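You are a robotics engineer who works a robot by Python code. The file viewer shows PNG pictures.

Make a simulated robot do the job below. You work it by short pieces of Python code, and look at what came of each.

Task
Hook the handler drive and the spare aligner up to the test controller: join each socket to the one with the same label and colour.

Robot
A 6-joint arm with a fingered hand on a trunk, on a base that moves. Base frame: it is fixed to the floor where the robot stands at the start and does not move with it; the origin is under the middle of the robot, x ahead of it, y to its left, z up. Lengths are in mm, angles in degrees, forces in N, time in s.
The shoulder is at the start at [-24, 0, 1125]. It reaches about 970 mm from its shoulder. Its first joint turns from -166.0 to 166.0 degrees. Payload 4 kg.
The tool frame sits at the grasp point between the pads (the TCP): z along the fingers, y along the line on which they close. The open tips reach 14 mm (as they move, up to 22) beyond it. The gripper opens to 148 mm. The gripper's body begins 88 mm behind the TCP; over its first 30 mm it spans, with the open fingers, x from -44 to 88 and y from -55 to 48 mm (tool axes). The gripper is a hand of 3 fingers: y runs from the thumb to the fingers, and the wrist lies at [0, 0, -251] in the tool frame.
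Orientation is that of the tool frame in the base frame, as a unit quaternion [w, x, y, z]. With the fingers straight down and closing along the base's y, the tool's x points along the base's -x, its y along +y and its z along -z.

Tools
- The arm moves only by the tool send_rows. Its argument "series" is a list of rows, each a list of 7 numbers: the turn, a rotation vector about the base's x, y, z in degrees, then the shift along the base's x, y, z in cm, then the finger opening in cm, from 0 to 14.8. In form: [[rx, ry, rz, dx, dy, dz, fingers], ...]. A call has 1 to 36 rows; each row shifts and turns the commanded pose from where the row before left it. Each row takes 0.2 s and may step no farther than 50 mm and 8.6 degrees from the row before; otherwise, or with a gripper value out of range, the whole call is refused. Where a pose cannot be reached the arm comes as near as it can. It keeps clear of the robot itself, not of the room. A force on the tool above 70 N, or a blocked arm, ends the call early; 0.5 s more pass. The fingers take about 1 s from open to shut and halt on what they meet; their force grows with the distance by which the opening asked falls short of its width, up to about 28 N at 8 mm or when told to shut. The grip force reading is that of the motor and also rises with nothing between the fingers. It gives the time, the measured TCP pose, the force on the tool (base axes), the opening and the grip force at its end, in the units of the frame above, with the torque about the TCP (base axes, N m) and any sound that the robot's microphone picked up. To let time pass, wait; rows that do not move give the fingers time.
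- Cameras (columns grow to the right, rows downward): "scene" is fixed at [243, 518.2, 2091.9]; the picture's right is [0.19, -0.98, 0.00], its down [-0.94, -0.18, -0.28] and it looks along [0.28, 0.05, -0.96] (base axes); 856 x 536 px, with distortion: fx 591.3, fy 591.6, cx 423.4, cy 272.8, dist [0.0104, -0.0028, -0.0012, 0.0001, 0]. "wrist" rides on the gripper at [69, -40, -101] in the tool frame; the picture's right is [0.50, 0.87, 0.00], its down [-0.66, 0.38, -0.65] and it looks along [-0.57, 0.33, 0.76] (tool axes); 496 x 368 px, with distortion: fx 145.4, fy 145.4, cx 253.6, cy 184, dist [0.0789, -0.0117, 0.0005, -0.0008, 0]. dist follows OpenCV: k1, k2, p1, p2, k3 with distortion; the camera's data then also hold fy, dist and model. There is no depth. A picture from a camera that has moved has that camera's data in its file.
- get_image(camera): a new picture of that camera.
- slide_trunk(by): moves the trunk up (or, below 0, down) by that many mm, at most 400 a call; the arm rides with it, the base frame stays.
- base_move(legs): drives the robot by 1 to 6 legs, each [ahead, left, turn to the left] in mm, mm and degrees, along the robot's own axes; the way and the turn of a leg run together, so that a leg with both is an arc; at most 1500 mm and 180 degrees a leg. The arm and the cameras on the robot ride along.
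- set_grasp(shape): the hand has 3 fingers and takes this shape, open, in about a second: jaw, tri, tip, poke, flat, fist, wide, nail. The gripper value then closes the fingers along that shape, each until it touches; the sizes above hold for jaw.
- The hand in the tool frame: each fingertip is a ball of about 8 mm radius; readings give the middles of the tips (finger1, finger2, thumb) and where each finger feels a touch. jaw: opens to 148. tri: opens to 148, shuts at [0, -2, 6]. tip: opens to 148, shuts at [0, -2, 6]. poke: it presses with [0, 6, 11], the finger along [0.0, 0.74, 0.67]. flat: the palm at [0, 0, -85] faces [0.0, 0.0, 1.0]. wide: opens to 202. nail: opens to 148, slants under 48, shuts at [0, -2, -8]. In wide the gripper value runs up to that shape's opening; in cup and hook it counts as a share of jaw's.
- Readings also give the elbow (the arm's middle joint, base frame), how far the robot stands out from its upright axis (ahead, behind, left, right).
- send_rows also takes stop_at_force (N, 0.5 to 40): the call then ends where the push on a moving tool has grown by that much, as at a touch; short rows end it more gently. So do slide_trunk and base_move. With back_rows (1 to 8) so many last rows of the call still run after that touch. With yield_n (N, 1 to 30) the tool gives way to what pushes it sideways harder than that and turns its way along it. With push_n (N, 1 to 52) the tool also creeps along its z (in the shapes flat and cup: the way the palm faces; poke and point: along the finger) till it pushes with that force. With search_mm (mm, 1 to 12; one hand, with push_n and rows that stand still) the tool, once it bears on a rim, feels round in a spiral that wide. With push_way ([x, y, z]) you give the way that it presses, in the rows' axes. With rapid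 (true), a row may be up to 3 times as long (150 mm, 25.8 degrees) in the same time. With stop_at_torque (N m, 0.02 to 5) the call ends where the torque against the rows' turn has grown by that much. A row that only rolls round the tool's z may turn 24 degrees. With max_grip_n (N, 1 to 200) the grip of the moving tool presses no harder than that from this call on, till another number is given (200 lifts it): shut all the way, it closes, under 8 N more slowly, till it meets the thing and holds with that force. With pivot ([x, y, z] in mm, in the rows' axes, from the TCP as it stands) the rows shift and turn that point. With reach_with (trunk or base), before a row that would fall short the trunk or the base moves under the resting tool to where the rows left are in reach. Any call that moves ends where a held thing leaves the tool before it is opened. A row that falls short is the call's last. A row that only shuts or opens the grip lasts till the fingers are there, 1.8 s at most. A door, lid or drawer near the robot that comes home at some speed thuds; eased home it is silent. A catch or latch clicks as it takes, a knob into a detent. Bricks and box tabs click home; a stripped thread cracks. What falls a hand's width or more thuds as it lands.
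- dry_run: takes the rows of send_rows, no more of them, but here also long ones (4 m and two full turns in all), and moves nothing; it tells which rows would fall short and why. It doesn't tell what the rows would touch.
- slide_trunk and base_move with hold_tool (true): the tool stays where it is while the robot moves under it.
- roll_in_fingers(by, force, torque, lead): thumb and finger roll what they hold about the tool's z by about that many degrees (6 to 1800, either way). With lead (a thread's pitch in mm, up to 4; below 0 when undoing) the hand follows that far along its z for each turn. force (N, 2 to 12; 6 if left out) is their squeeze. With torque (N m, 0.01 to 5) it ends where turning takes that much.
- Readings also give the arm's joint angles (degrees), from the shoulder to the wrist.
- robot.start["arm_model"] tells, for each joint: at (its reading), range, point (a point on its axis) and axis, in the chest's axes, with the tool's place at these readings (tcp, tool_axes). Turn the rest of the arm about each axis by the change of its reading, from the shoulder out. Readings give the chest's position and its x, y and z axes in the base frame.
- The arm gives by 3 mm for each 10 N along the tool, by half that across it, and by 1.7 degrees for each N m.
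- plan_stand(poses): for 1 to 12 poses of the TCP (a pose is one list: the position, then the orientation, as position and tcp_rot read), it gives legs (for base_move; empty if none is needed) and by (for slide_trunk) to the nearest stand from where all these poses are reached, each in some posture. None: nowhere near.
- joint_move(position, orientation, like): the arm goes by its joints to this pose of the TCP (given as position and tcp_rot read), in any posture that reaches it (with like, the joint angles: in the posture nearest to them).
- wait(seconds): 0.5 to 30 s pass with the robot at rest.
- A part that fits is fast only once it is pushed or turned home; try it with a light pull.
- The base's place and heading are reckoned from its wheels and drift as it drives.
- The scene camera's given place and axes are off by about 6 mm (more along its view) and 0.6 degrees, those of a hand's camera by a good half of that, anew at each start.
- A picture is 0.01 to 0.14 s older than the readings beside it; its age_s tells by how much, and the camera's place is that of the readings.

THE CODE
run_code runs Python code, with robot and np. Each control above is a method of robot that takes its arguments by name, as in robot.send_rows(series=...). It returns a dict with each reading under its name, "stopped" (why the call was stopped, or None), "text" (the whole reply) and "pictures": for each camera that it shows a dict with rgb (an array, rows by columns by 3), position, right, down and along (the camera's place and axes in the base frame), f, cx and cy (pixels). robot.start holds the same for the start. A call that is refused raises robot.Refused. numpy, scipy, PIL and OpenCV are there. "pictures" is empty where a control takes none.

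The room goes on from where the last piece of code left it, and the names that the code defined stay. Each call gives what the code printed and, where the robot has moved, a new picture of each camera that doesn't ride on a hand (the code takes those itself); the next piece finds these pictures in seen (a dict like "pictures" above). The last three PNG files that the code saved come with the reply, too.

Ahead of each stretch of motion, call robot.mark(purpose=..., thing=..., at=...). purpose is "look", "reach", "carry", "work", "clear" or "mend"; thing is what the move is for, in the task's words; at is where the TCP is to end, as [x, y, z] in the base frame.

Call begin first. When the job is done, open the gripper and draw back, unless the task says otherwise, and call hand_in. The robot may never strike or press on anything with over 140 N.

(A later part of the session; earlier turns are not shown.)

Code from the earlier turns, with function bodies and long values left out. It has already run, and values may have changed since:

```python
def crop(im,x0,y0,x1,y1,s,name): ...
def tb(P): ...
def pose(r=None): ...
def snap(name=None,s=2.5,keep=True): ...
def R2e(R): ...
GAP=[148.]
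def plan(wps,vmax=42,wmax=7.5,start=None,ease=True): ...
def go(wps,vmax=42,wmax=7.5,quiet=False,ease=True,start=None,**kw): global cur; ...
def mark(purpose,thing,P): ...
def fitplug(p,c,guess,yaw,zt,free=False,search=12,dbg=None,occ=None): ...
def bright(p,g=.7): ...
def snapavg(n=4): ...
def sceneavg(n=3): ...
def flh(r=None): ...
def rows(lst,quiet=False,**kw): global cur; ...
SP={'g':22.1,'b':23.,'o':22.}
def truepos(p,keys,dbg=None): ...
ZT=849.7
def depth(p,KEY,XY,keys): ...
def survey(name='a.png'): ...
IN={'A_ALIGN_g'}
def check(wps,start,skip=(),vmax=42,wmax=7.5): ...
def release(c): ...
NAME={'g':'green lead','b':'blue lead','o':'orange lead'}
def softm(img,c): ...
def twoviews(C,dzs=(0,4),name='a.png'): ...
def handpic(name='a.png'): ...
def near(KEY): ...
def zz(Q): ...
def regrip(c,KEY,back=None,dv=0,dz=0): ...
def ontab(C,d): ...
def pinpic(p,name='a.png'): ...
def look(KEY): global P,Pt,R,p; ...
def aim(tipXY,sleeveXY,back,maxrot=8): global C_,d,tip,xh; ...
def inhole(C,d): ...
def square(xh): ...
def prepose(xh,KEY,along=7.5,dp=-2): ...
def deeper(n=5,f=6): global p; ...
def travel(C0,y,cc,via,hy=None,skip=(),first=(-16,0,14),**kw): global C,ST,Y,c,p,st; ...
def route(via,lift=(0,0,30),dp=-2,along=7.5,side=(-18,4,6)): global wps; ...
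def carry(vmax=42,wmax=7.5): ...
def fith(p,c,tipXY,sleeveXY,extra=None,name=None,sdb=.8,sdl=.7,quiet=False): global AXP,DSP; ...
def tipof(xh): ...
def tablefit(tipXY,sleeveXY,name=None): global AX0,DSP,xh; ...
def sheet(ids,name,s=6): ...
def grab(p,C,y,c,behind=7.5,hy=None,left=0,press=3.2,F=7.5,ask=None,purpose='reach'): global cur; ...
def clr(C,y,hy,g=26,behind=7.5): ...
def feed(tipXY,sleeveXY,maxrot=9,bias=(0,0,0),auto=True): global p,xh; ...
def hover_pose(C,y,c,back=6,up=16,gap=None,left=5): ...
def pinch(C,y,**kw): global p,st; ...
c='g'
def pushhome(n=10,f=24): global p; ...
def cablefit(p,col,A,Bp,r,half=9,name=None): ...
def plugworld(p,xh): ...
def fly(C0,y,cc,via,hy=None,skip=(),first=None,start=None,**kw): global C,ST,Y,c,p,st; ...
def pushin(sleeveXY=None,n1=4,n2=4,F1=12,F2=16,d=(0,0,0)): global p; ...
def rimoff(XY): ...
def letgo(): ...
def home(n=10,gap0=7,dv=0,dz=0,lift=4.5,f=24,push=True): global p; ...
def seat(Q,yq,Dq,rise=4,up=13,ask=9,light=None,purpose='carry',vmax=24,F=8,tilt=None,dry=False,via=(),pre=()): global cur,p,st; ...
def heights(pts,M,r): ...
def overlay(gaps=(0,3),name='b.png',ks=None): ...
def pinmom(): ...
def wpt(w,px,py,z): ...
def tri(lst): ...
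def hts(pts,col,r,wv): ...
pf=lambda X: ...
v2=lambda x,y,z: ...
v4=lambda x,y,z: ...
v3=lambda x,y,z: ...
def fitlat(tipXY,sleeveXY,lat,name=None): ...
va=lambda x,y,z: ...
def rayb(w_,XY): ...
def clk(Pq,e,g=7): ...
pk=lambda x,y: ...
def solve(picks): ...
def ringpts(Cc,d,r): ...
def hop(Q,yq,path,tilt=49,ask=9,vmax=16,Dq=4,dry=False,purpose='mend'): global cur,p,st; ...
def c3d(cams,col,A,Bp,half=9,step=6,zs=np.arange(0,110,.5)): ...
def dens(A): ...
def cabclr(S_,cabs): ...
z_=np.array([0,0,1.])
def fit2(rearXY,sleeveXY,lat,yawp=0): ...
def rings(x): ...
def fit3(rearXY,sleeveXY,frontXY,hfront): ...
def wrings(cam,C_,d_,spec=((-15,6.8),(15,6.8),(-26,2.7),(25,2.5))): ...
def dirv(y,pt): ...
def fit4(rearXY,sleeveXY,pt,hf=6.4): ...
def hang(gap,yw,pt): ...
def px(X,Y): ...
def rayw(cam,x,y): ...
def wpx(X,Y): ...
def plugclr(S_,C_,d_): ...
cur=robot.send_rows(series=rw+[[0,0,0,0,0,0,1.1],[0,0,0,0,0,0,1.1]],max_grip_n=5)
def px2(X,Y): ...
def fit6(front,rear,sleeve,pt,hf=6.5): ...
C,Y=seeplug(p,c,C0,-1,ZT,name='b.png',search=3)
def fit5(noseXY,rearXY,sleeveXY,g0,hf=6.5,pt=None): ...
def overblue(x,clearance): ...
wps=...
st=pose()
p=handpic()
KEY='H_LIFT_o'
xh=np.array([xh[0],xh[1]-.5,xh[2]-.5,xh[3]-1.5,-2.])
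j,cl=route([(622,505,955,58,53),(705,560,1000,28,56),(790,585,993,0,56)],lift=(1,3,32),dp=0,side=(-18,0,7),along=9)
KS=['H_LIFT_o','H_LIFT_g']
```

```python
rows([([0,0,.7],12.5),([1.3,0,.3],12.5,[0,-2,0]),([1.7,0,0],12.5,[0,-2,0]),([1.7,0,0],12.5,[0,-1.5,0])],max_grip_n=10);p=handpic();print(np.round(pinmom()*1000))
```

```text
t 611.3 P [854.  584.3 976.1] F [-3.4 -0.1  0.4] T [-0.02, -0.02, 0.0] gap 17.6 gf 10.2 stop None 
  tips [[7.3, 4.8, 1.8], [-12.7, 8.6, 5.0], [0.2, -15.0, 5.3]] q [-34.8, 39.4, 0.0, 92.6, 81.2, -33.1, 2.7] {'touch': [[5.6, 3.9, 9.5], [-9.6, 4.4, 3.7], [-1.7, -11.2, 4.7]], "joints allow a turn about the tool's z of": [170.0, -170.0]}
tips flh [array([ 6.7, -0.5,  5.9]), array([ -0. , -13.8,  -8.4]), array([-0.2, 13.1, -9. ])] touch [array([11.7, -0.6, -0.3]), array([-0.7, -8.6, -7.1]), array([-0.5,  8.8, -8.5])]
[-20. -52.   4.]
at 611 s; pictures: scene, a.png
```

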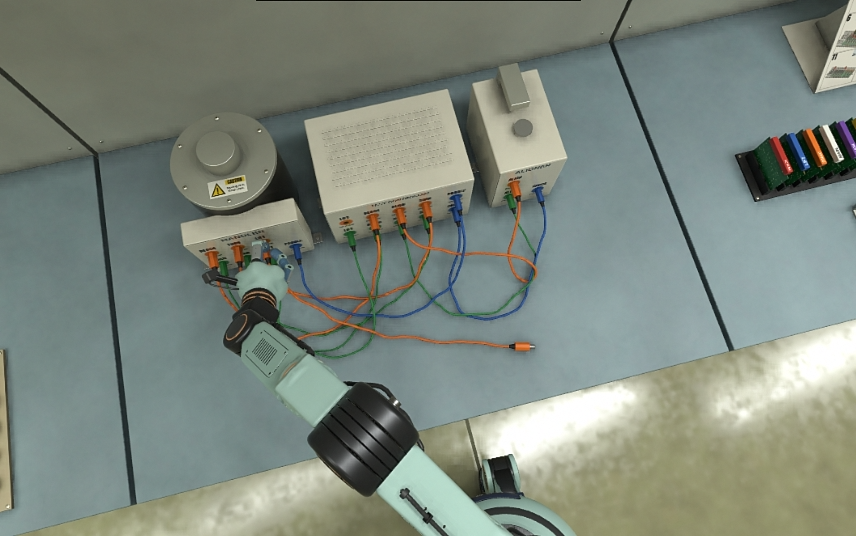

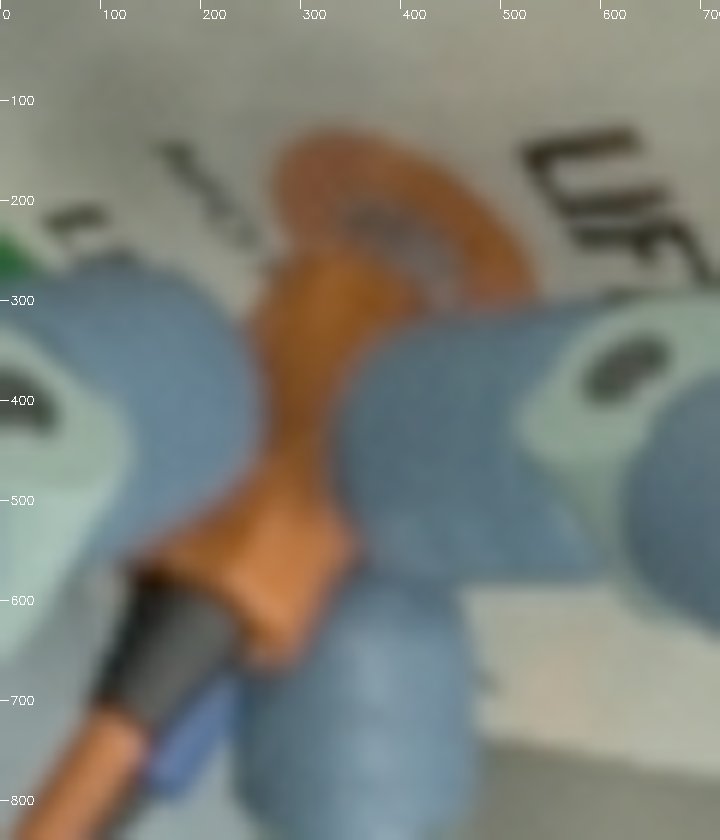

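```python
print('depth',depth(p,KEY,(120,722),KS))
rows([([2,0,-.5],10,[0,-1,0])]*3,max_grip_n=14);p=handpic('b.png');print(np.round(pinmom()*1000),cur.get('heard'))
F=tb(cur['contact_force'])
if cur.get('heard')!='snap' and not cur['stopped'] and F[0]>-12.5 and abs(F[2])<4.5:
    rows([([1.8,0,-.2],9)]*3,max_grip_n=17);p=handpic();print(np.round(pinmom()*1000),cur.get('heard'))
if cur.get('heard')=='snap': IN.add(KEY)
print(len(IN))
```

```text
depth (np.float64(7.7), array([-2.1,  1.4]))
t 612.6 P [858.2 585.9 976.1] F [-10.5   0.    2.5] T [0.03, -0.03, -0.05] gap 16.7 gf 14.2 stop None 
  tips [[6.3, 4.2, 0.4], [-11.3, 7.7, 4.0], [0.2, -15.0, 5.3]] q [-34.9, 40.3, 0.0, 93.2, 74.5, -35.1, 9.3] {'touch': [[2.5, 3.2, 10.4], [-9.1, 3.7, 3.5], [-2.2, -11.1, 4.8]], "joints allow a turn about the tool's z of": [160.0, -180.0]}
tips flh [array([ 4.9, -0.5,  5.8]), array([ -0.4, -12.3,  -7.1]), array([-0.2, 13.1, -9. ])] touch [array([10.6, -1.5, -3.3]), array([-0.8, -7.8, -6.9]), array([-0.7,  8.5, -8.8])]
[ 37. -85. -30.] None
t 613.4 P [863.4 586.2 976. ] F [-10.4   0.9   3.4] T [0.01, 0.02, -0.01] gap 17.4 gf 17.1 stop None 
  tips [[4.9, 4.3, 1.3], [-11.3, 7.7, 4.0], [0.2, -15.0, 5.3]] q [-34.6, 40.6, 0.0, 92.4, 74.9, -34.7, 8.6] {'touch': [[2.6, 2.7, 8.9], [-8.6, 3.3, 4.6], [-2.3, -11.3, 5.4]], "joints allow a turn about the tool's z of": [160.0, -180.0], 'heard': 'snap'}
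tips flh [array([ 4.9, -1.3,  4.3]), array([ -0.4, -12.3,  -7.1]), array([-0.2, 13.1, -9. ])] touch [array([ 9.3, -1. , -2.5]), array([ 0.2, -7.2, -7.4]), array([-0.3,  8.6, -9.4])]
[  5. -30.  -9.] snap
19
at 613 s; pictures: scene, b.png, a.png
```

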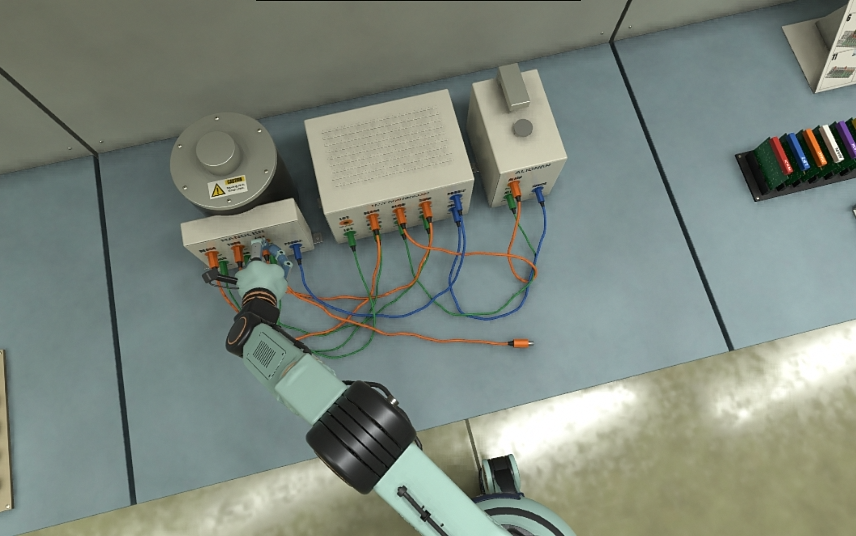

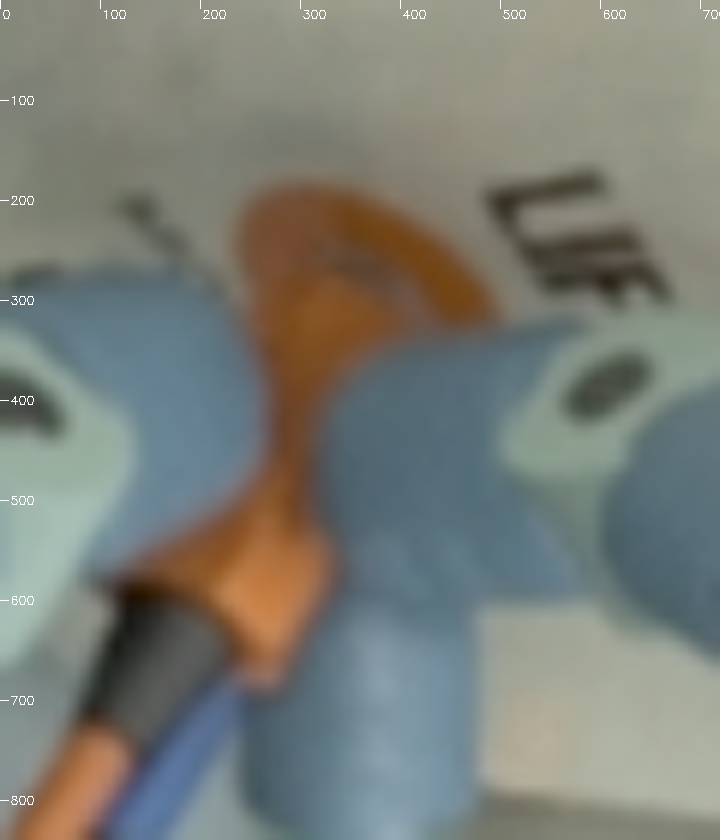

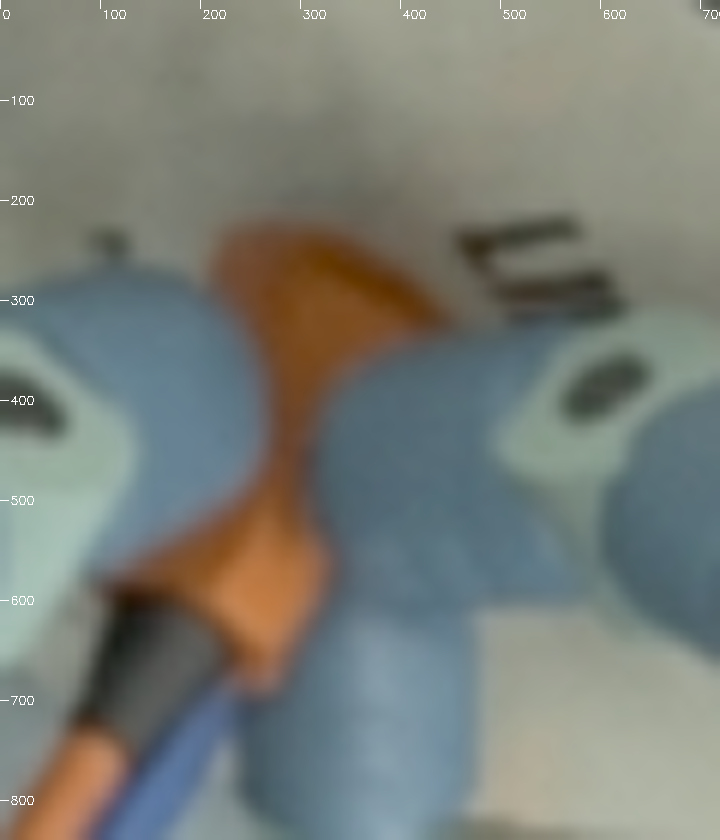

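```python
print('depth',depth(p,KEY,(103,742),KS))
sc=survey('s.png')
C0,Y0,_,rms=fitplug(sc,'o',(565,115),-100,ZT);print(C0,Y0,rms)
```

```text
depth (np.float64(-0.1), array([ 0.3, -0.2]))
[575.4 122.2 858.2] -103.63242644359067 0.08513802325066364
at 613 s; pictures: s.png
```

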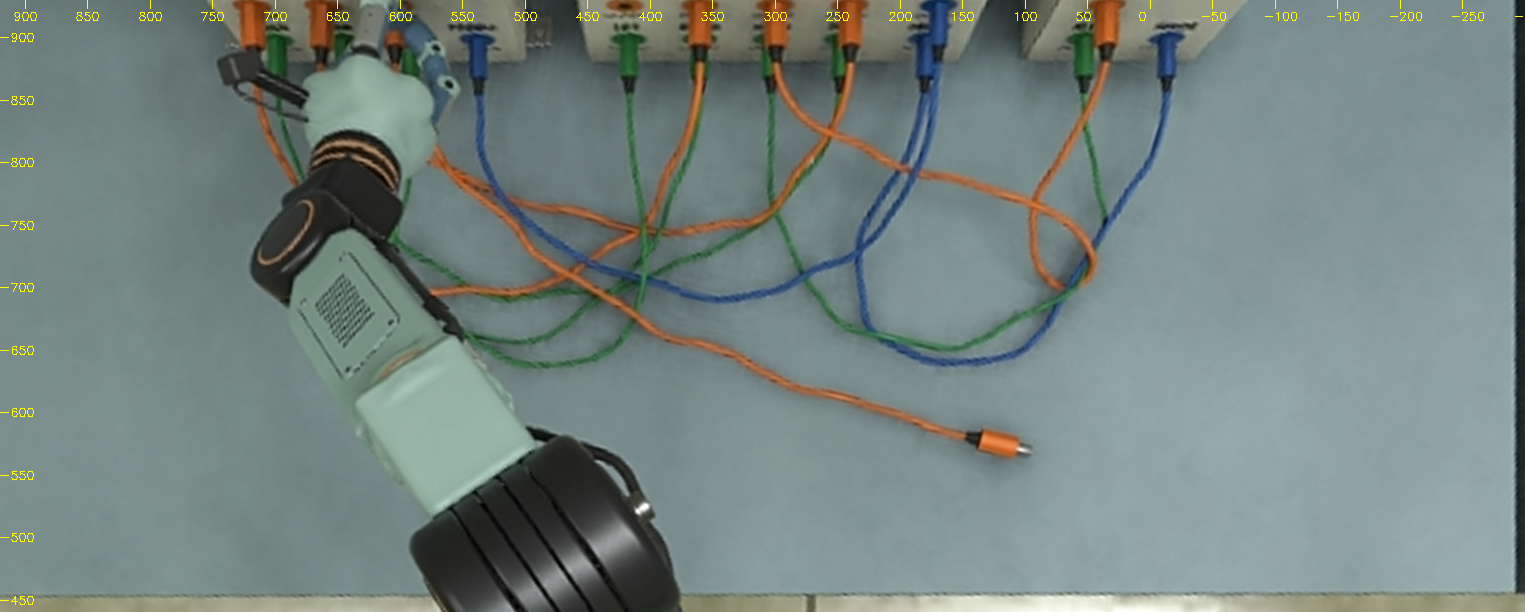

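```python
VIA=[(785,560,1005,-12,54),(700,400,995,-48,53),(612,205,940,-88,52)]
P0,R0=pose();P0=P0+[-10,0,3];Ph,eh,gh=hover_pose(C0,Y0,'o',up=18,left=3,gap=31)
wps=[(P0+[-22,2,14],(R2e(R0)[0],55,0),27)]+[(np.array(v[:3],float),(v[3],v[4],1.5),gh) for v in VIA]+[(Ph,eh,gh,.8)]
check(wps,(P0,R0),skip=(KEY,));print(Ph,eh)
```

```text
16 rows; joint step,err,min q5,q 6.0 0.0 36.0 [ -6.  36. 121. 116. -57.  48.] {'panel': 16, 'table': 16, 'plugs': 6}
[580.1 133.1 889.4] (np.float64(-103.63242644359067), 51, 4.5)
at 613 s; pictures: none, as the robot has not moved
```

```python
letgo();pv=snap();crop(bright(pv,.6)['rgb'],190,110,310,230,7,'t.png')
fly(C0,Y0,'o',VIA,first=(-22,2,14),gap=31)
KEY='C_LIFT_o'
```

```text
let go [856.2 585.2 975.5] [ 0.4  1.3 -0.2]
16 rows; joint step,err,min q5,q 6.0 0.0 36.0 [ -6.  36. 121. 116. -57.  49.] {'panel': 11, 'table': 16, 'plugs': 2}
t 617.9 P [577.4 130.7 888.8] F [0.3 0.2 0.6] T [0.0, 0.0, 0.02] gap 31.5 gf 0.1 stop None 
  tips [[20.1, 12.7, 6.5], [-19.9, 11.9, 4.1], [-0.4, -23.0, 4.9]] q [-5.5, 36.4, 0.0, 121.4, 115.3, -57.2, 49.1] {"joints allow a turn about the tool's z of": [120.0, -220.0]}
plug [574.7 123.8 858.2] -104.4 [] 0.056
at 618 s; pictures: scene, t.png, b.png, w.png
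```

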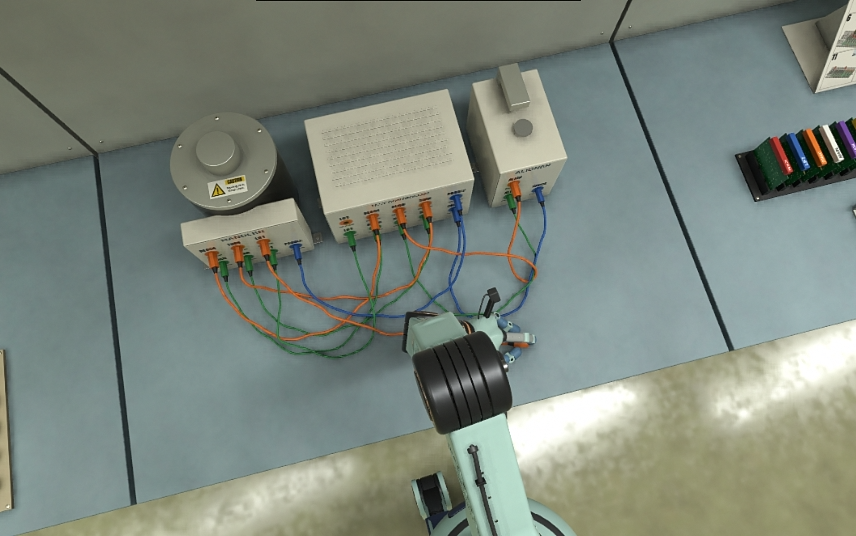

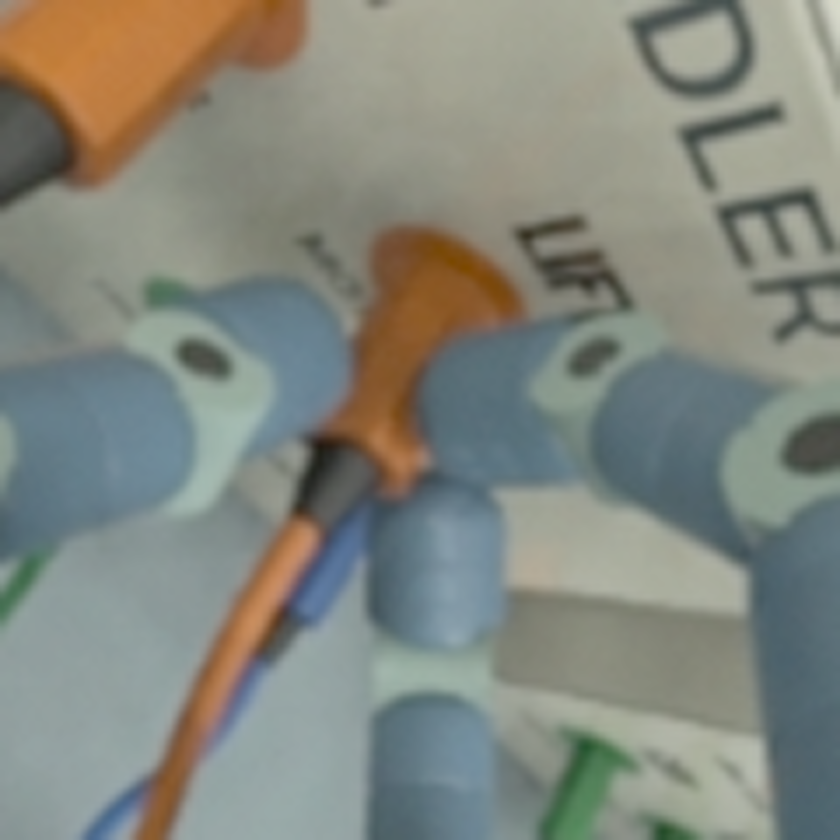

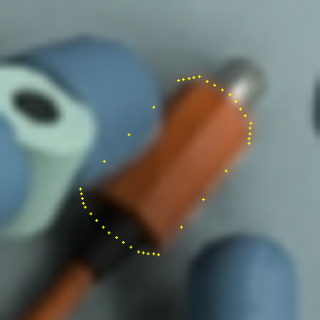

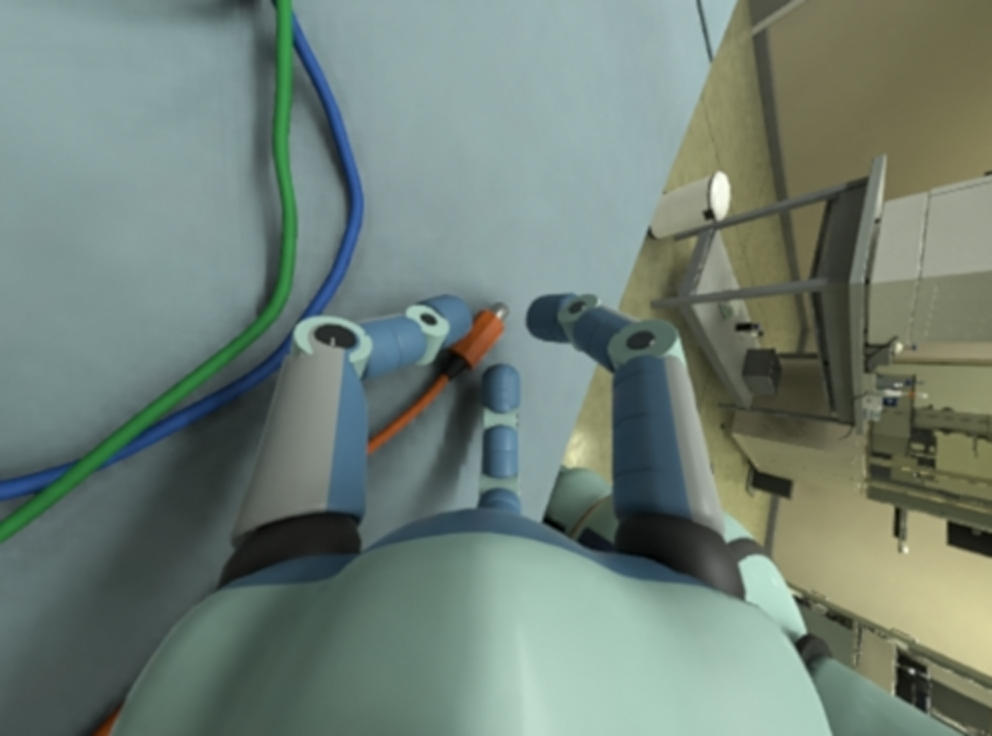

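```python
GT=51;GAP[0]=28
pinch(C,Y,hy=-103,ask=19.5,press=3.7,F=8,behind=8.0)
```

```text
t 619.8 P [577.4 132.7 868.3] F [ 1.  -0.2  3.7] T [-0.05, -0.02, 0.02] gap 20.5 gf 6.0 stop None 
  tips [[8.2, 4.8, 2.5], [-13.3, 8.6, 3.8], [0.1, -16.8, 4.4]] q [-5.6, 38.9, 0.0, 121.2, 113.6, -55.7, 51.7] {'touch': [[6.6, 6.3, 10.7], [-10.8, 3.2, 5.6], [-3.1, -13.4, 7.2]], "joints allow a turn about the tool's z of": [120.0, -220.0]}
tips flh [array([ 7.7, -0.1,  6.1]), array([ -1.3, -14.1,  -8.1]), array([-1.5, 14.6, -9.3])] touch [array([13.9, -2.2,  0.6]), array([-0.2, -8.2, -9.6]), array([  0.1,  10.1, -11.8])]
at 620 s; pictures: scene, a.png
```

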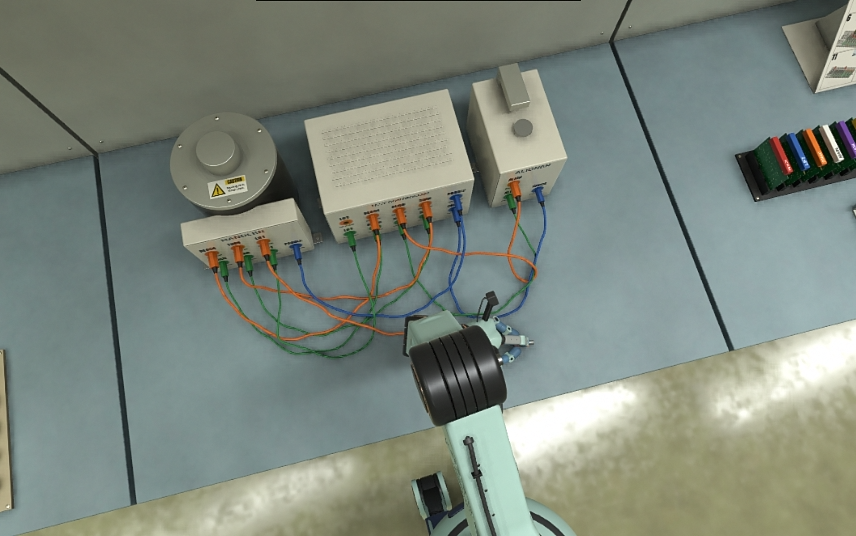

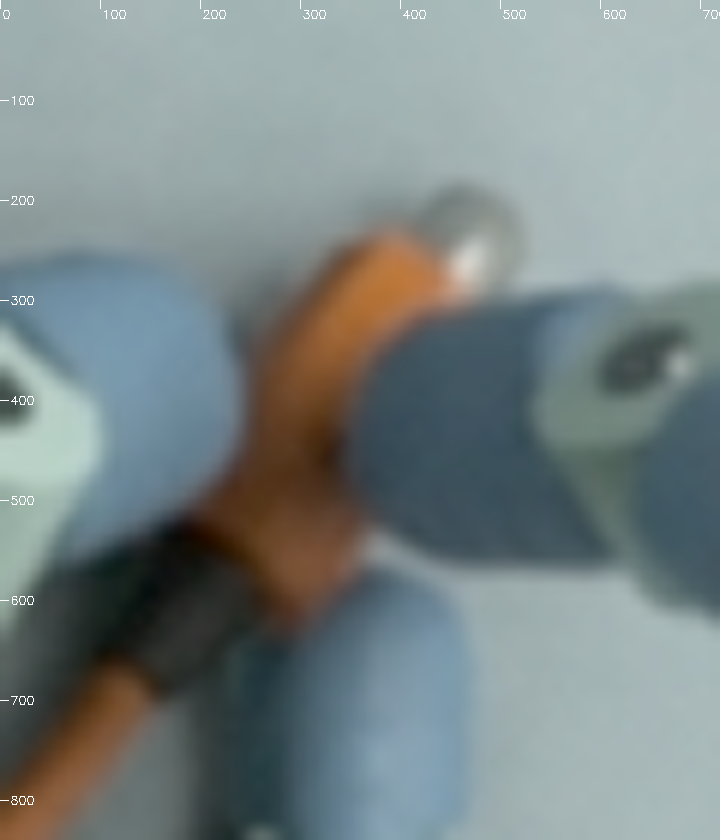

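```python
print(tablefit((471,234),(127,682),name='b.png'),SP,plugworld(p,xh));fitlat((471,234),(127,682),.2)
xk=xh.copy();xh=np.array([xh[0],xh[1],xh[2]-.3,xh[3],1.]);GAP[0]=12.5;DSP=0
j,cl=route([(610,175,955,-78,53),(680,310,1005,-35,56),(780,410,998,-4,56)],lift=(0,4,32),dp=0,side=(-18,2,7),along=9)
rw,S_=plan(wps,40,7.8,start=st);print(S_.round(0))
```

```text
centre [  9.2   0.6 -10. ] yaw,pitch [1.6 2.4] dSP 1.0 nose [33.5  1.3 -9. ] axis at pinch [  0.4 -10.4] from rear 6.1 res [-0.2  0.2  0.2 -0.2  0.4  0.1  0.2  0.2  0.9  0.1  0.3]
[  9.2   0.6 -10.7   1.6   2.4] {'g': np.float64(22.845892834570144), 'b': np.float64(27.70093533839985), 'o': np.float64(24.34372936109179)} (array([576.6, 123.2, 857.4]), array([-0.2, -1. ,  0. ]))
-8 axis at pinch [ 1.1 -8.6] from rear 7.0 yaw,pitch [1.  1.2] dSP 0.1 centre height 10.2 world pitch -0.9
-10 axis at pinch [  0.4 -10.1] from rear 6.3 yaw,pitch [1.5 2.3] dSP 0.2 centre height 8.7 world pitch 0.2
-12 axis at pinch [ -0.3 -11.7] from rear 5.6 yaw,pitch [2.  3.5] dSP 0.2 centre height 7.3 world pitch 1.4
[841.9 419.5 981. ] [-1.6 52.   0. ]
20 rows; joint step,err,min q5,q 9.0 0.0 25.0 [-18.  28. 112.  43. -25.  30.] {'panel': 18, 'table': 7, 'plugs': 18}
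[[ 576.  131.  865. -103.   51.    4.   12.]
 [ 576.  133.  885. -103.   51.    4.   12.]
 [ 577.  139.  909. -102.   51.    4.   12.]
 [ 584.  147.  926.  -97.   52.    3.   12.]
 [ 595.  158.  940.  -89.   52.    2.   12.]
 [ 607.  171.  951.  -80.   53.    2.   12.]
 [ 616.  185.  962.  -74.   53.    2.   12.]
 [ 625.  202.  972.  -67.   54.    2.   12.]
 [ 634.  222.  982.  -61.   55.    2.   12.]
 [ 644.  243.  991.  -55.   55.    2.   12.]
 [ 655.  266.  998.  -48.   56.    2.   12.]
 [ 666.  288. 1003.  -42.   56.    2.   12.]
 [ 679.  309. 1005.  -35.   56.    2.   12.]
 [ 695.  331. 1005.  -28.   56.    2.   12.]
 [ 714.  355. 1004.  -21.   56.    2.   12.]
 [ 735.  378. 1002.  -13.   56.    2.   12.]
 [ 758.  398. 1000.   -7.   56.    2.   12.]
 [ 784.  412.  997.   -4.   56.    1.   12.]
 [ 817.  421.  990.   -2.   52.    0.   12.]
 [ 837.  421.  984.   -2.   52.    0.   12.]
 [ 842.  419.  981.   -2.   52.    0.   12.]]
at 620 s; pictures: b.png
```

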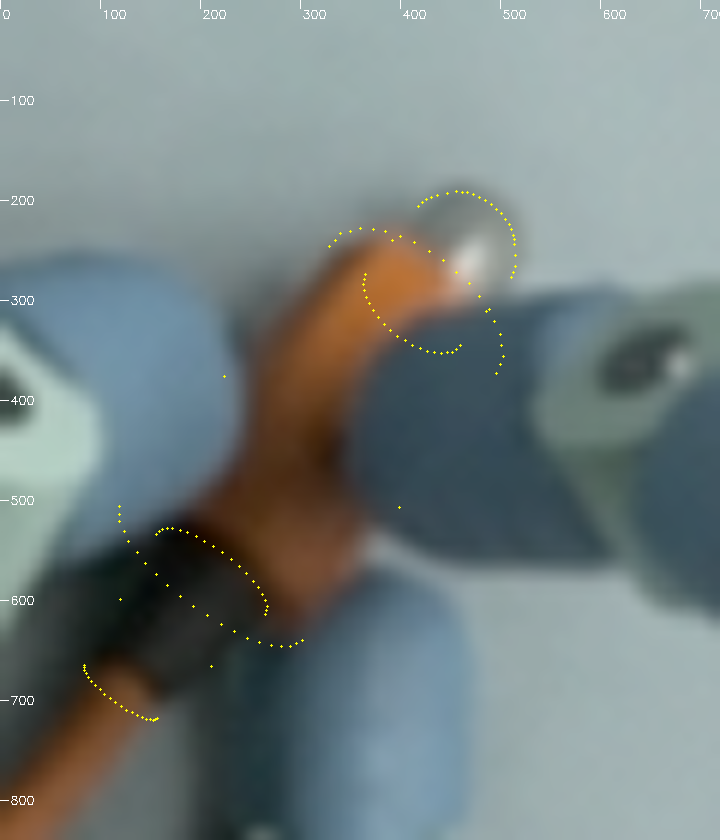

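```python
y=np.radians(-103);f_=np.array([np.cos(y),np.sin(y),0])
L=[(2.0*z_,27),(2.8*f_+.5*z_,27),(-1.8*z_,19.5),(-1.8*z_,19.5),([0,0,0],19.5)]
d0=sum(np.array(a[0],float) for a in L);mark('reach',NAME[c],st[0]+d0)
rows(L,max_grip_n=8);st=(st[0]+d0,st[1]);p=handpic()
```

```text
t 621.3 P [577.  129.8 867.2] F [0.1 1.2 4.4] T [-0.01, -0.02, -0.01] gap 20.4 gf 4.1 stop None 
  tips [[8.2, 4.8, 2.5], [-11.9, 9.3, 4.9], [0.1, -16.8, 4.4]] q [-5.3, 38.9, 0.0, 121.3, 113.3, -55.6, 51.8] {'touch': [[5.8, 5.7, 11.4], [-9.3, 4.0, 5.1], [-2.2, -12.8, 6.6]], "joints allow a turn about the tool's z of": [120.0, -220.0]}
tips flh [array([ 7.7, -0.1,  6.1]), array([  0.5, -14. ,  -7.5]), array([-1.5, 14.6, -9.3])] touch [array([13.8, -2. , -0.6]), array([ 0.4, -8.1, -7.9]), array([  0.3,  10. , -10.6])]
at 621 s; pictures: scene, a.png
```

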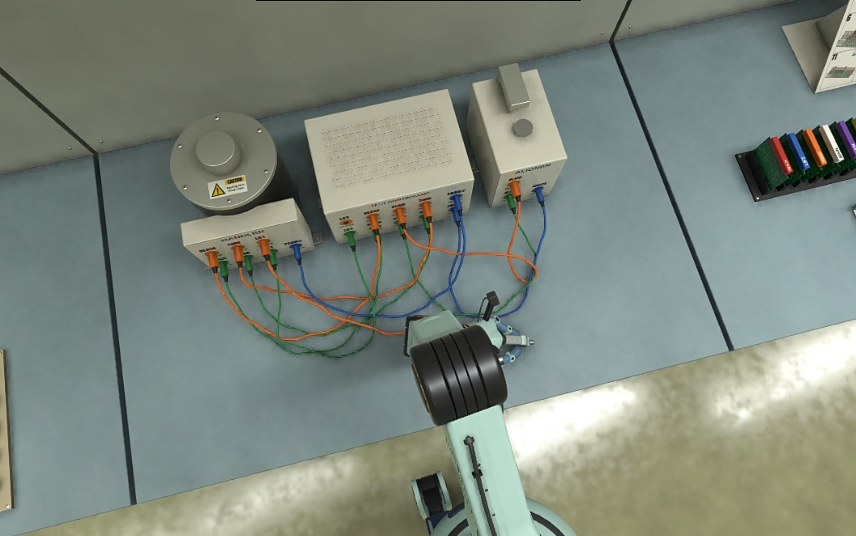

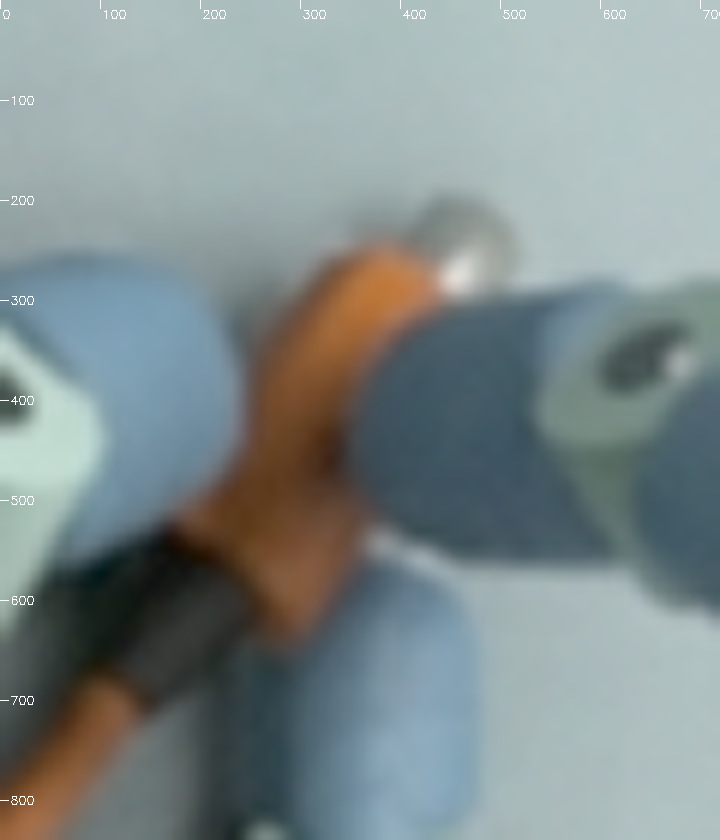

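```python
print(tablefit((462,246),(115,697)),SP)
xh=np.array([xh[0],xh[1],xh[2]-.3,xh[3],1.]);GAP[0]=12.5;DSP=0
j,cl=route([(610,175,950,-78,53),(680,310,998,-35,56),(780,410,996,-4,56)],lift=(0,4,32),dp=0,side=(-18,2,7),along=9)
if j[0]<26 and j[1]<1 and cl['panel']>4 and cl['plugs']>1:
    mark('carry',NAME[c],wps[-1][0]);go(wps,40,7.8,start=st,max_grip_n=7);flh();look(KEY)
else: print('not moved')
```

```text
centre [ 7.6  0.7 -9.8] yaw,pitch [1.5 2.4] dSP 0.9 nose [31.8  1.4 -8.8] axis at pinch [  0.5 -10.1] from rear 7.7 res [-0.2  0.2  0.2 -0.1  0.5  0.2  0.1  0.2  0.8  0.   0.3]
[  7.6   0.7 -10.5   1.5   2.4] {'g': np.float64(22.845892834570144), 'b': np.float64(27.70093533839985), 'o': np.float64(24.24474391814705)}
[843.7 419.3 980.8] [-1.5 52.   0. ]
20 rows; joint step,err,min q5,q 9.0 0.0 25.0 [-18.  28. 112.  43. -25.  30.] {'panel': 16, 'table': 6, 'plugs': 17}
t 625.7 P [845.2 421.4 982.7] F [ 0.2  0.1 -0.1] T [0.03, 0.02, 0.02] gap 18.8 gf 7.2 stop None 
  tips [[7.2, 4.5, 1.7], [-12.2, 8.1, 4.7], [0.1, -16.8, 4.4]] q [-17.8, 28.4, 0.0, 111.6, 44.7, -24.3, 28.3] {'touch': [[1.9, 2.1, 8.0], [-10.1, 3.5, 5.2], [-3.0, -12.8, 4.9]], "joints allow a turn about the tool's z of": [140.0, -200.0]}
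tips flh [array([ 6.5, -0.3,  5.8]), array([ -0.2, -13.1,  -8. ]), array([-1.5, 14.6, -9.3])] touch [array([ 8. , -0.9, -2.7]), array([-0.1, -8.1, -8.7]), array([ -1.5,   9.6, -10.1])]
true [844.7 419.  983. ] [-0.5 -1.2  0.3] ['C_LIFT_o'] [0.1 0.1]
at 626 s; pictures: scene, a.png
```

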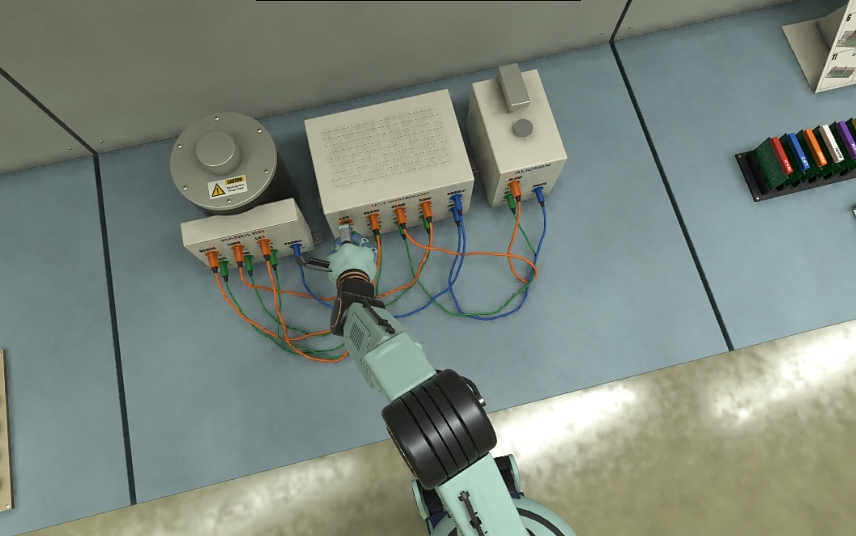

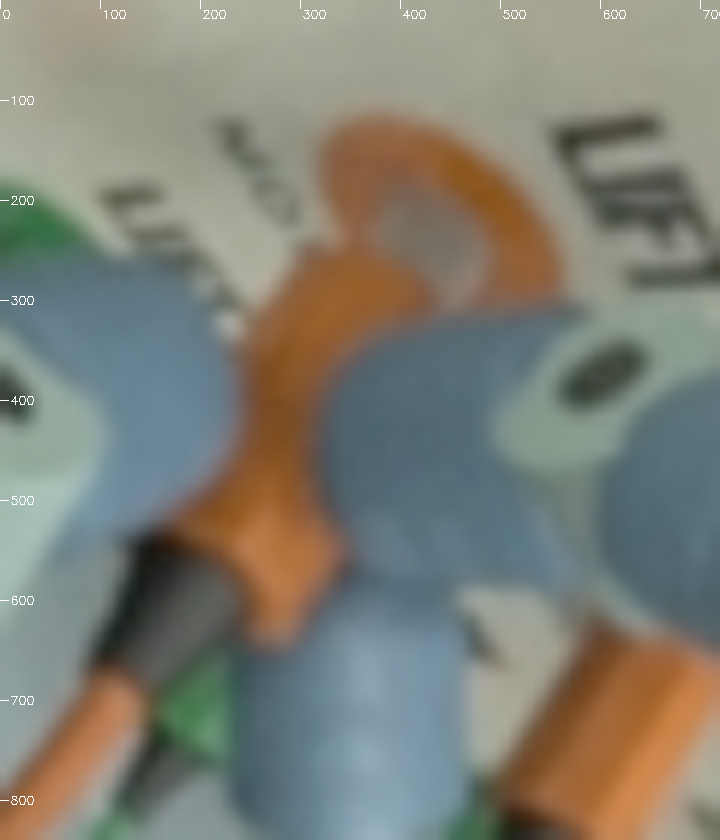

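```python
AX0=np.array([.7,-10.2]);KS=['C_LIFT_o','C_LIFT_g']
feed((432,241),(118,683),bias=(0,0,1.0),auto=False)
```

```text
centre [  8.    1.6 -11. ] yaw,pitch [ 0.9 -2.7] dSP -0.0 nose [ 32.2   1.9 -12.2] axis at pinch [  1.4 -10.7] from rear 7.3 res [ 0.2  0.1  0.2  0.2  0.9 -0.6  0.1 -0.2 -0. ]
tip-S [-3.8  4.1  5.4] dir [1.0, -0.01, -0.07] move [ 1.2 -3.3 -5.9] [ 0.  -3.8  0.6]
t 626.8 P [849.6 416.7 974.7] F [-2.6  0.6 -0.3] T [0.02, 0.0, 0.0] gap 18.3 gf 7.3 stop None 
  tips [[7.1, 4.0, 2.6], [-12.2, 8.1, 4.7], [0.1, -16.8, 4.4]] q [-17.3, 30.4, 0.0, 112.8, 34.9, -29.5, 37.6] {'touch': [[3.0, 3.2, 10.6], [-9.8, 3.2, 5.4], [-2.9, -11.8, 5.2]], "joints allow a turn about the tool's z of": [130.0, -210.0]}
tips flh [array([7. , 0.1, 4.9]), array([ -0.2, -13.1,  -8. ]), array([-1.5, 14.6, -9.3])] touch [array([11. , -1.3, -3. ]), array([ 0.2, -7.7, -8.8]), array([-0.9,  8.8, -9.8])]
at 627 s; pictures: scene, a.png
```

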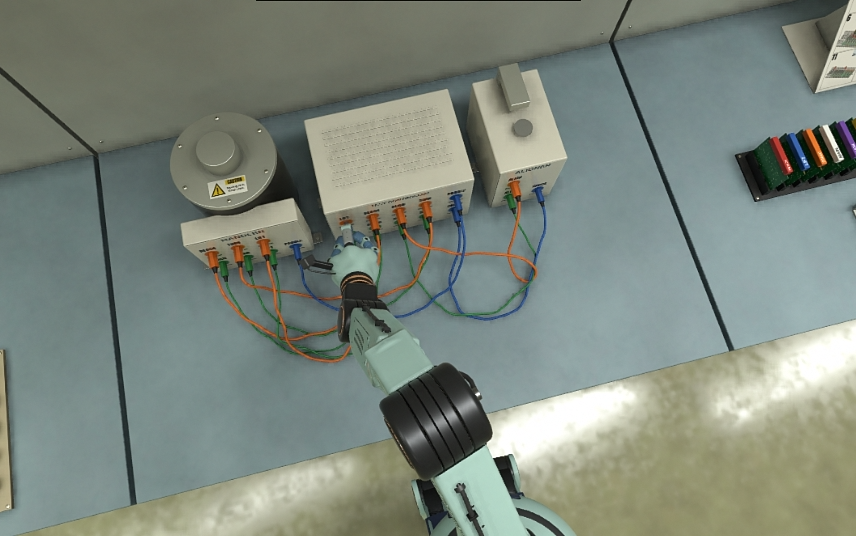

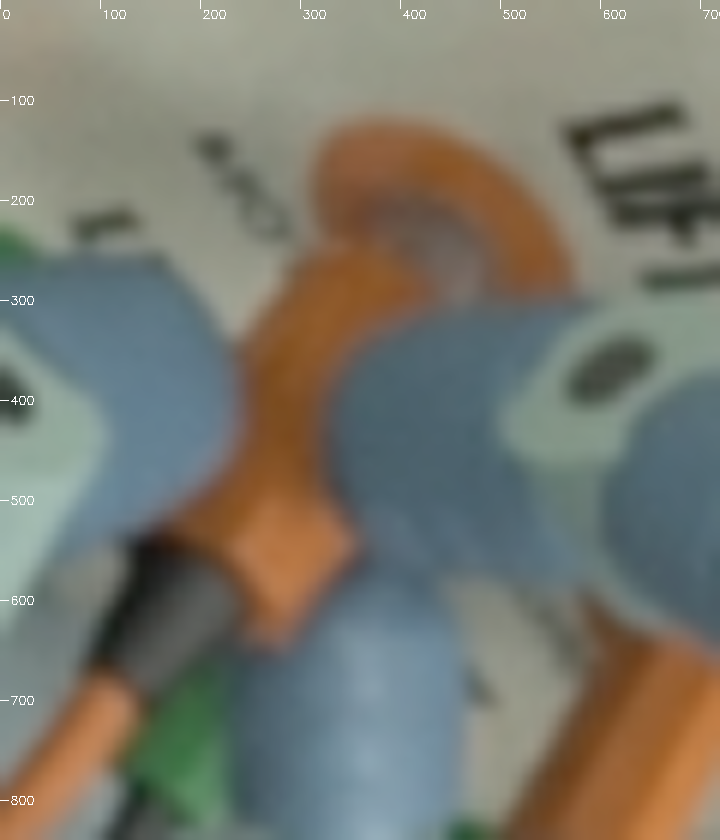

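```python
print('depth',depth(p,KEY,(115,684),KS))
rows([([2,0,0],11.5)]*3,max_grip_n=11);p=handpic();print(np.round(pinmom()*1000),cur.get('heard'))
```

```text
depth (np.float64(9.9), array([ 0.9, -0.6]))
t 627.7 P [854.8 417.3 975.3] F [-6.3  0.4  1.3] T [0.04, 0.01, 0.02] gap 18.9 gf 11.3 stop None 
  tips [[6.1, 3.8, 1.7], [-11.4, 6.7, 4.1], [0.1, -16.8, 4.4]] q [-17.1, 30.7, 0.0, 111.8, 35.2, -28.8, 37.0] {'touch': [[3.2, 3.3, 9.4], [-9.5, 2.1, 4.1], [-1.8, -11.3, 5.4]], "joints allow a turn about the tool's z of": [130.0, -210.0]}
tips flh [array([ 5.7, -0.2,  4.7]), array([ -0.7, -11.5,  -7.7]), array([-1.5, 14.6, -9.3])] touch [array([10.2, -1.3, -2.1]), array([-1. , -6.6, -8.2]), array([-0. ,  8.9, -9. ])]
[ 37. -18.  16.] None
at 628 s; pictures: scene, a.png
```

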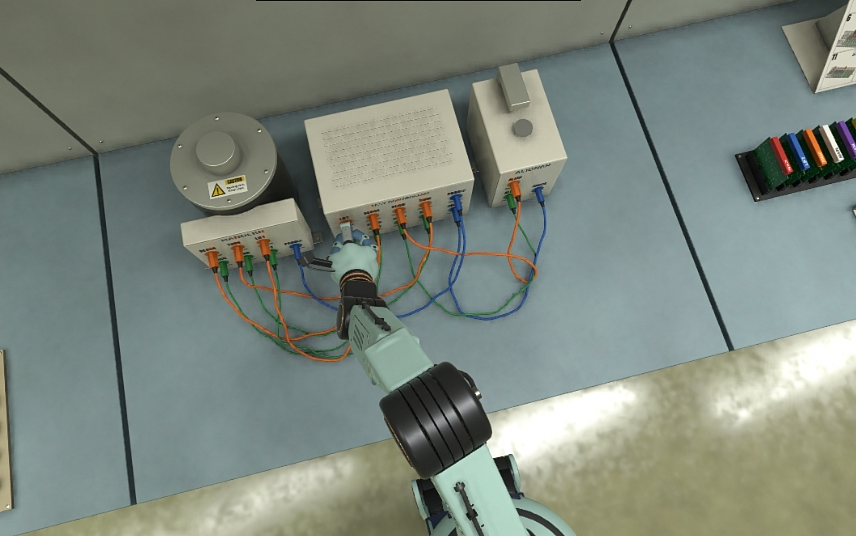

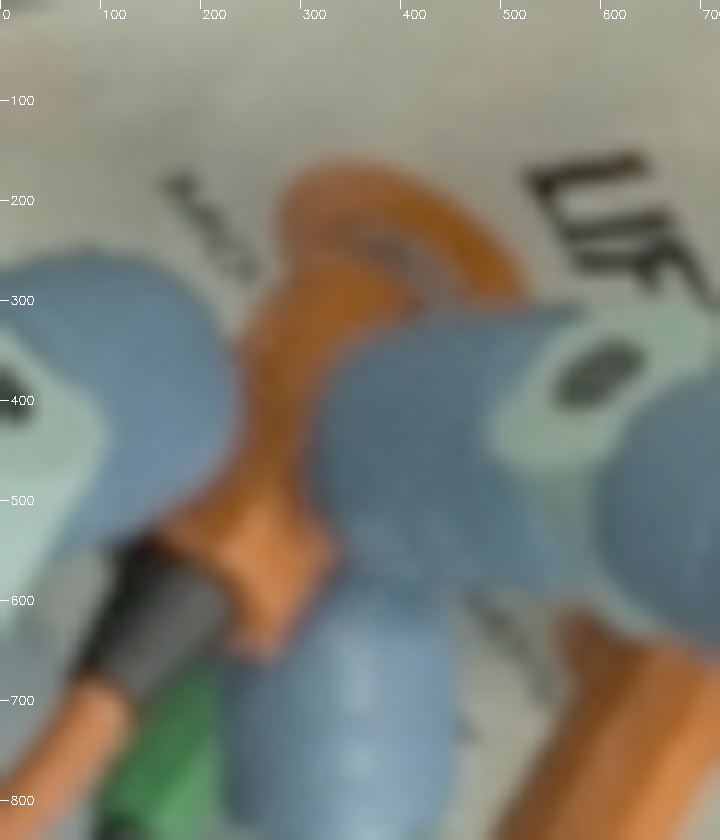

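```python
print('depth',depth(p,KEY,(105,692),KS))
rows([([2,0,-.2],9)]*4,max_grip_n=16);p=handpic('b.png');print(np.round(pinmom()*1000),cur.get('heard'))
F=tb(cur['contact_force'])
if cur.get('heard')!='snap' and not cur['stopped'] and F[0]>-13.5 and abs(F[2])<5:
    rows([([1.6,0,-.2],9)]*2,max_grip_n=17.5);p=handpic();print(np.round(pinmom()*1000),cur.get('heard'))
if cur.get('heard')=='snap': IN.add(KEY)
print(len(IN))
```

```text
depth (np.float64(5.3), array([ 0.8, -0.5]))
t 628.8 P [861.9 415.9 977.1] F [-11.2  -2.2   3.6] T [-0.02, 0.01, 0.0] gap 19.3 gf 15.8 stop None 
  tips [[5.1, 3.1, 1.7], [-13.2, 5.7, 3.9], [0.1, -16.8, 4.4]] q [-16.9, 31.3, 0.0, 110.2, 35.9, -28.0, 36.1] {'touch': [[2.2, 2.0, 10.1], [-10.5, 1.9, 4.5], [-2.0, -12.9, 5.1]], "joints allow a turn about the tool's z of": [130.0, -210.0], 'heard': 'snap'}
tips flh [array([ 4.9, -0.1,  3.7]), array([ -2. , -11.5,  -9.2]), array([-1.5, 14.6, -9.3])] touch [array([ 9.8, -0.6, -3.8]), array([-1.3, -6.9, -9.2]), array([-0.9, 10.2, -9.6])]
[ 12. -51.  58.] snap
20
at 629 s; pictures: scene, b.png
```

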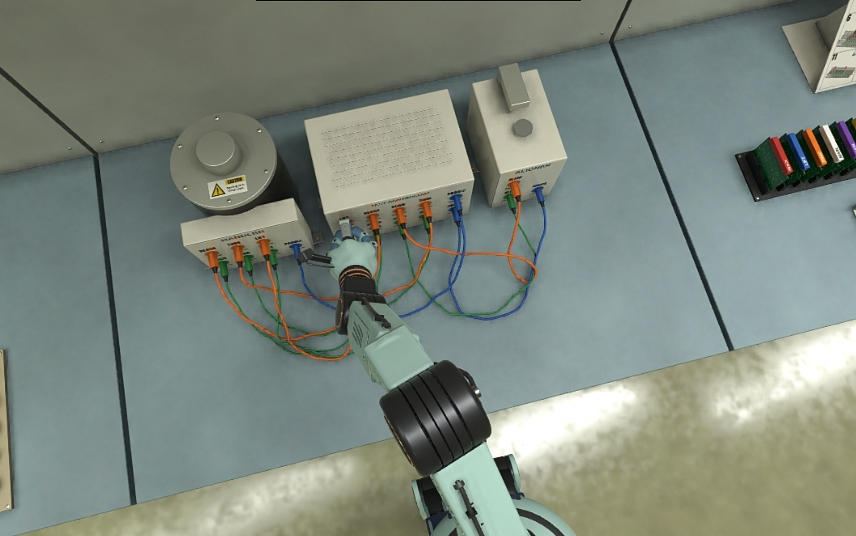

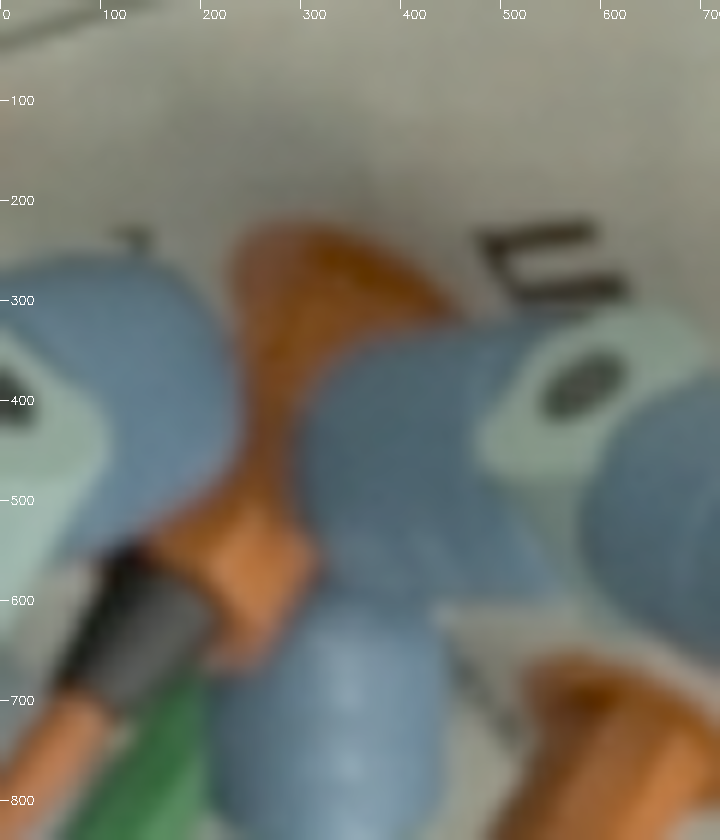

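```python
print('depth',depth(p,KEY,(83,702),KS))
P0,R0=pose();P1=P0+[-10,0,3]
def back(P1,R1): return [(P1+[-22,0,14],(R2e(R1)[0],56,0),30),(np.array([765.,408,1040]),(-3,60,0),55),(np.array([640.,350,1090]),(-5,64,0),110)]
check(back(P1,R0),(P1,R0),skip=(KEY,));rw,S_=plan(back(P1,R0),start=(P1,R0));print(S_.round(0))
```

```text
depth (np.float64(0.2), array([ 0.6, -0.3]))
8 rows; joint step,err,min q5,q 7.0 24.8 30.0 [-25.  -5. 147.  54. -39.  27.] {'panel': 16, 'table': 116, 'plugs': 13}
[[ 852.  416.  980.   -1.   55.    0.    9.]
 [ 837.  416.  989.   -1.   56.    0.   25.]
 [ 808.  415. 1010.   -1.   57.    0.   40.]
 [ 778.  410. 1032.   -3.   59.    0.   50.]
 [ 748.  404. 1049.   -3.   61.    0.   62.]
 [ 717.  393. 1064.   -4.   62.    0.   75.]
 [ 686.  378. 1076.   -4.   63.    0.   89.]
 [ 654.  359. 1087.   -5.   64.    0.  103.]
 [ 640.  350. 1090.   -5.   64.    0.  110.]]
at 629 s; pictures: none, as the robot has not moved
```

```python
def back(P1,R1,E,t): return [(P1+[-22,0,14],(R2e(R1)[0],56,0),30),(np.array([775.,410,1030]),(-3,58,0),55),(np.array(E,float),(-5,t,0),110)]
for E,t in (((690,385,1075),58),((670,400,1070),56),((660,420,1065),55)):
    check(back(P1,R0,E,t),(P1,R0),skip=(KEY,))
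```

```text
6 rows; joint step,err,min q5,q 6.0 0.0 30.0 [-25.   2. 141.  49. -36.  31.] {'panel': 16, 'table': 116, 'plugs': 13}
6 rows; joint step,err,min q5,q 7.0 0.0 30.0 [-29.   1. 142.  56. -37.  27.] {'panel': 17, 'table': 116, 'plugs': 13}
7 rows; joint step,err,min q5,q 7.0 0.0 30.0 [-33.   2. 142.  61. -38.  25.] {'panel': 16, 'table': 116, 'plugs': 13}
at 629 s; pictures: none, as the robot has not moved
```

```python
letgo();P1,R1=pose();E=(680,392,1075)
mark('clear',NAME[c],np.array(E,float));go(back(P1,R1,E,57),start=(P1,R1))
p=snapavg();crop(bright(p,.8)['rgb'],0,0,496,368,3,'w.png')
sc=sceneavg();crop(sc['rgb'],170,150,580,380,4,'s.png')
```

```text
let go [853.  417.1 976.9] [0.3 0.3 0.5]
t 631.3 P [ 681.5  392.2 1073.5] F [ 0.4  0.1 -0.5] T [-0.05, 0.02, 0.03] gap 105.2 gf 0.1 stop None 
  tips [[54.8, 30.9, 6.0], [-53.4, 31.3, 5.5], [0.2, -63.2, 7.1]] q [-26.7, 1.5, 0.0, 142.0, 51.8, -37.1, 29.8] {"joints allow a turn about the tool's z of": [140.0, -200.0]}
at 631 s; pictures: scene, w.png, s.png
```

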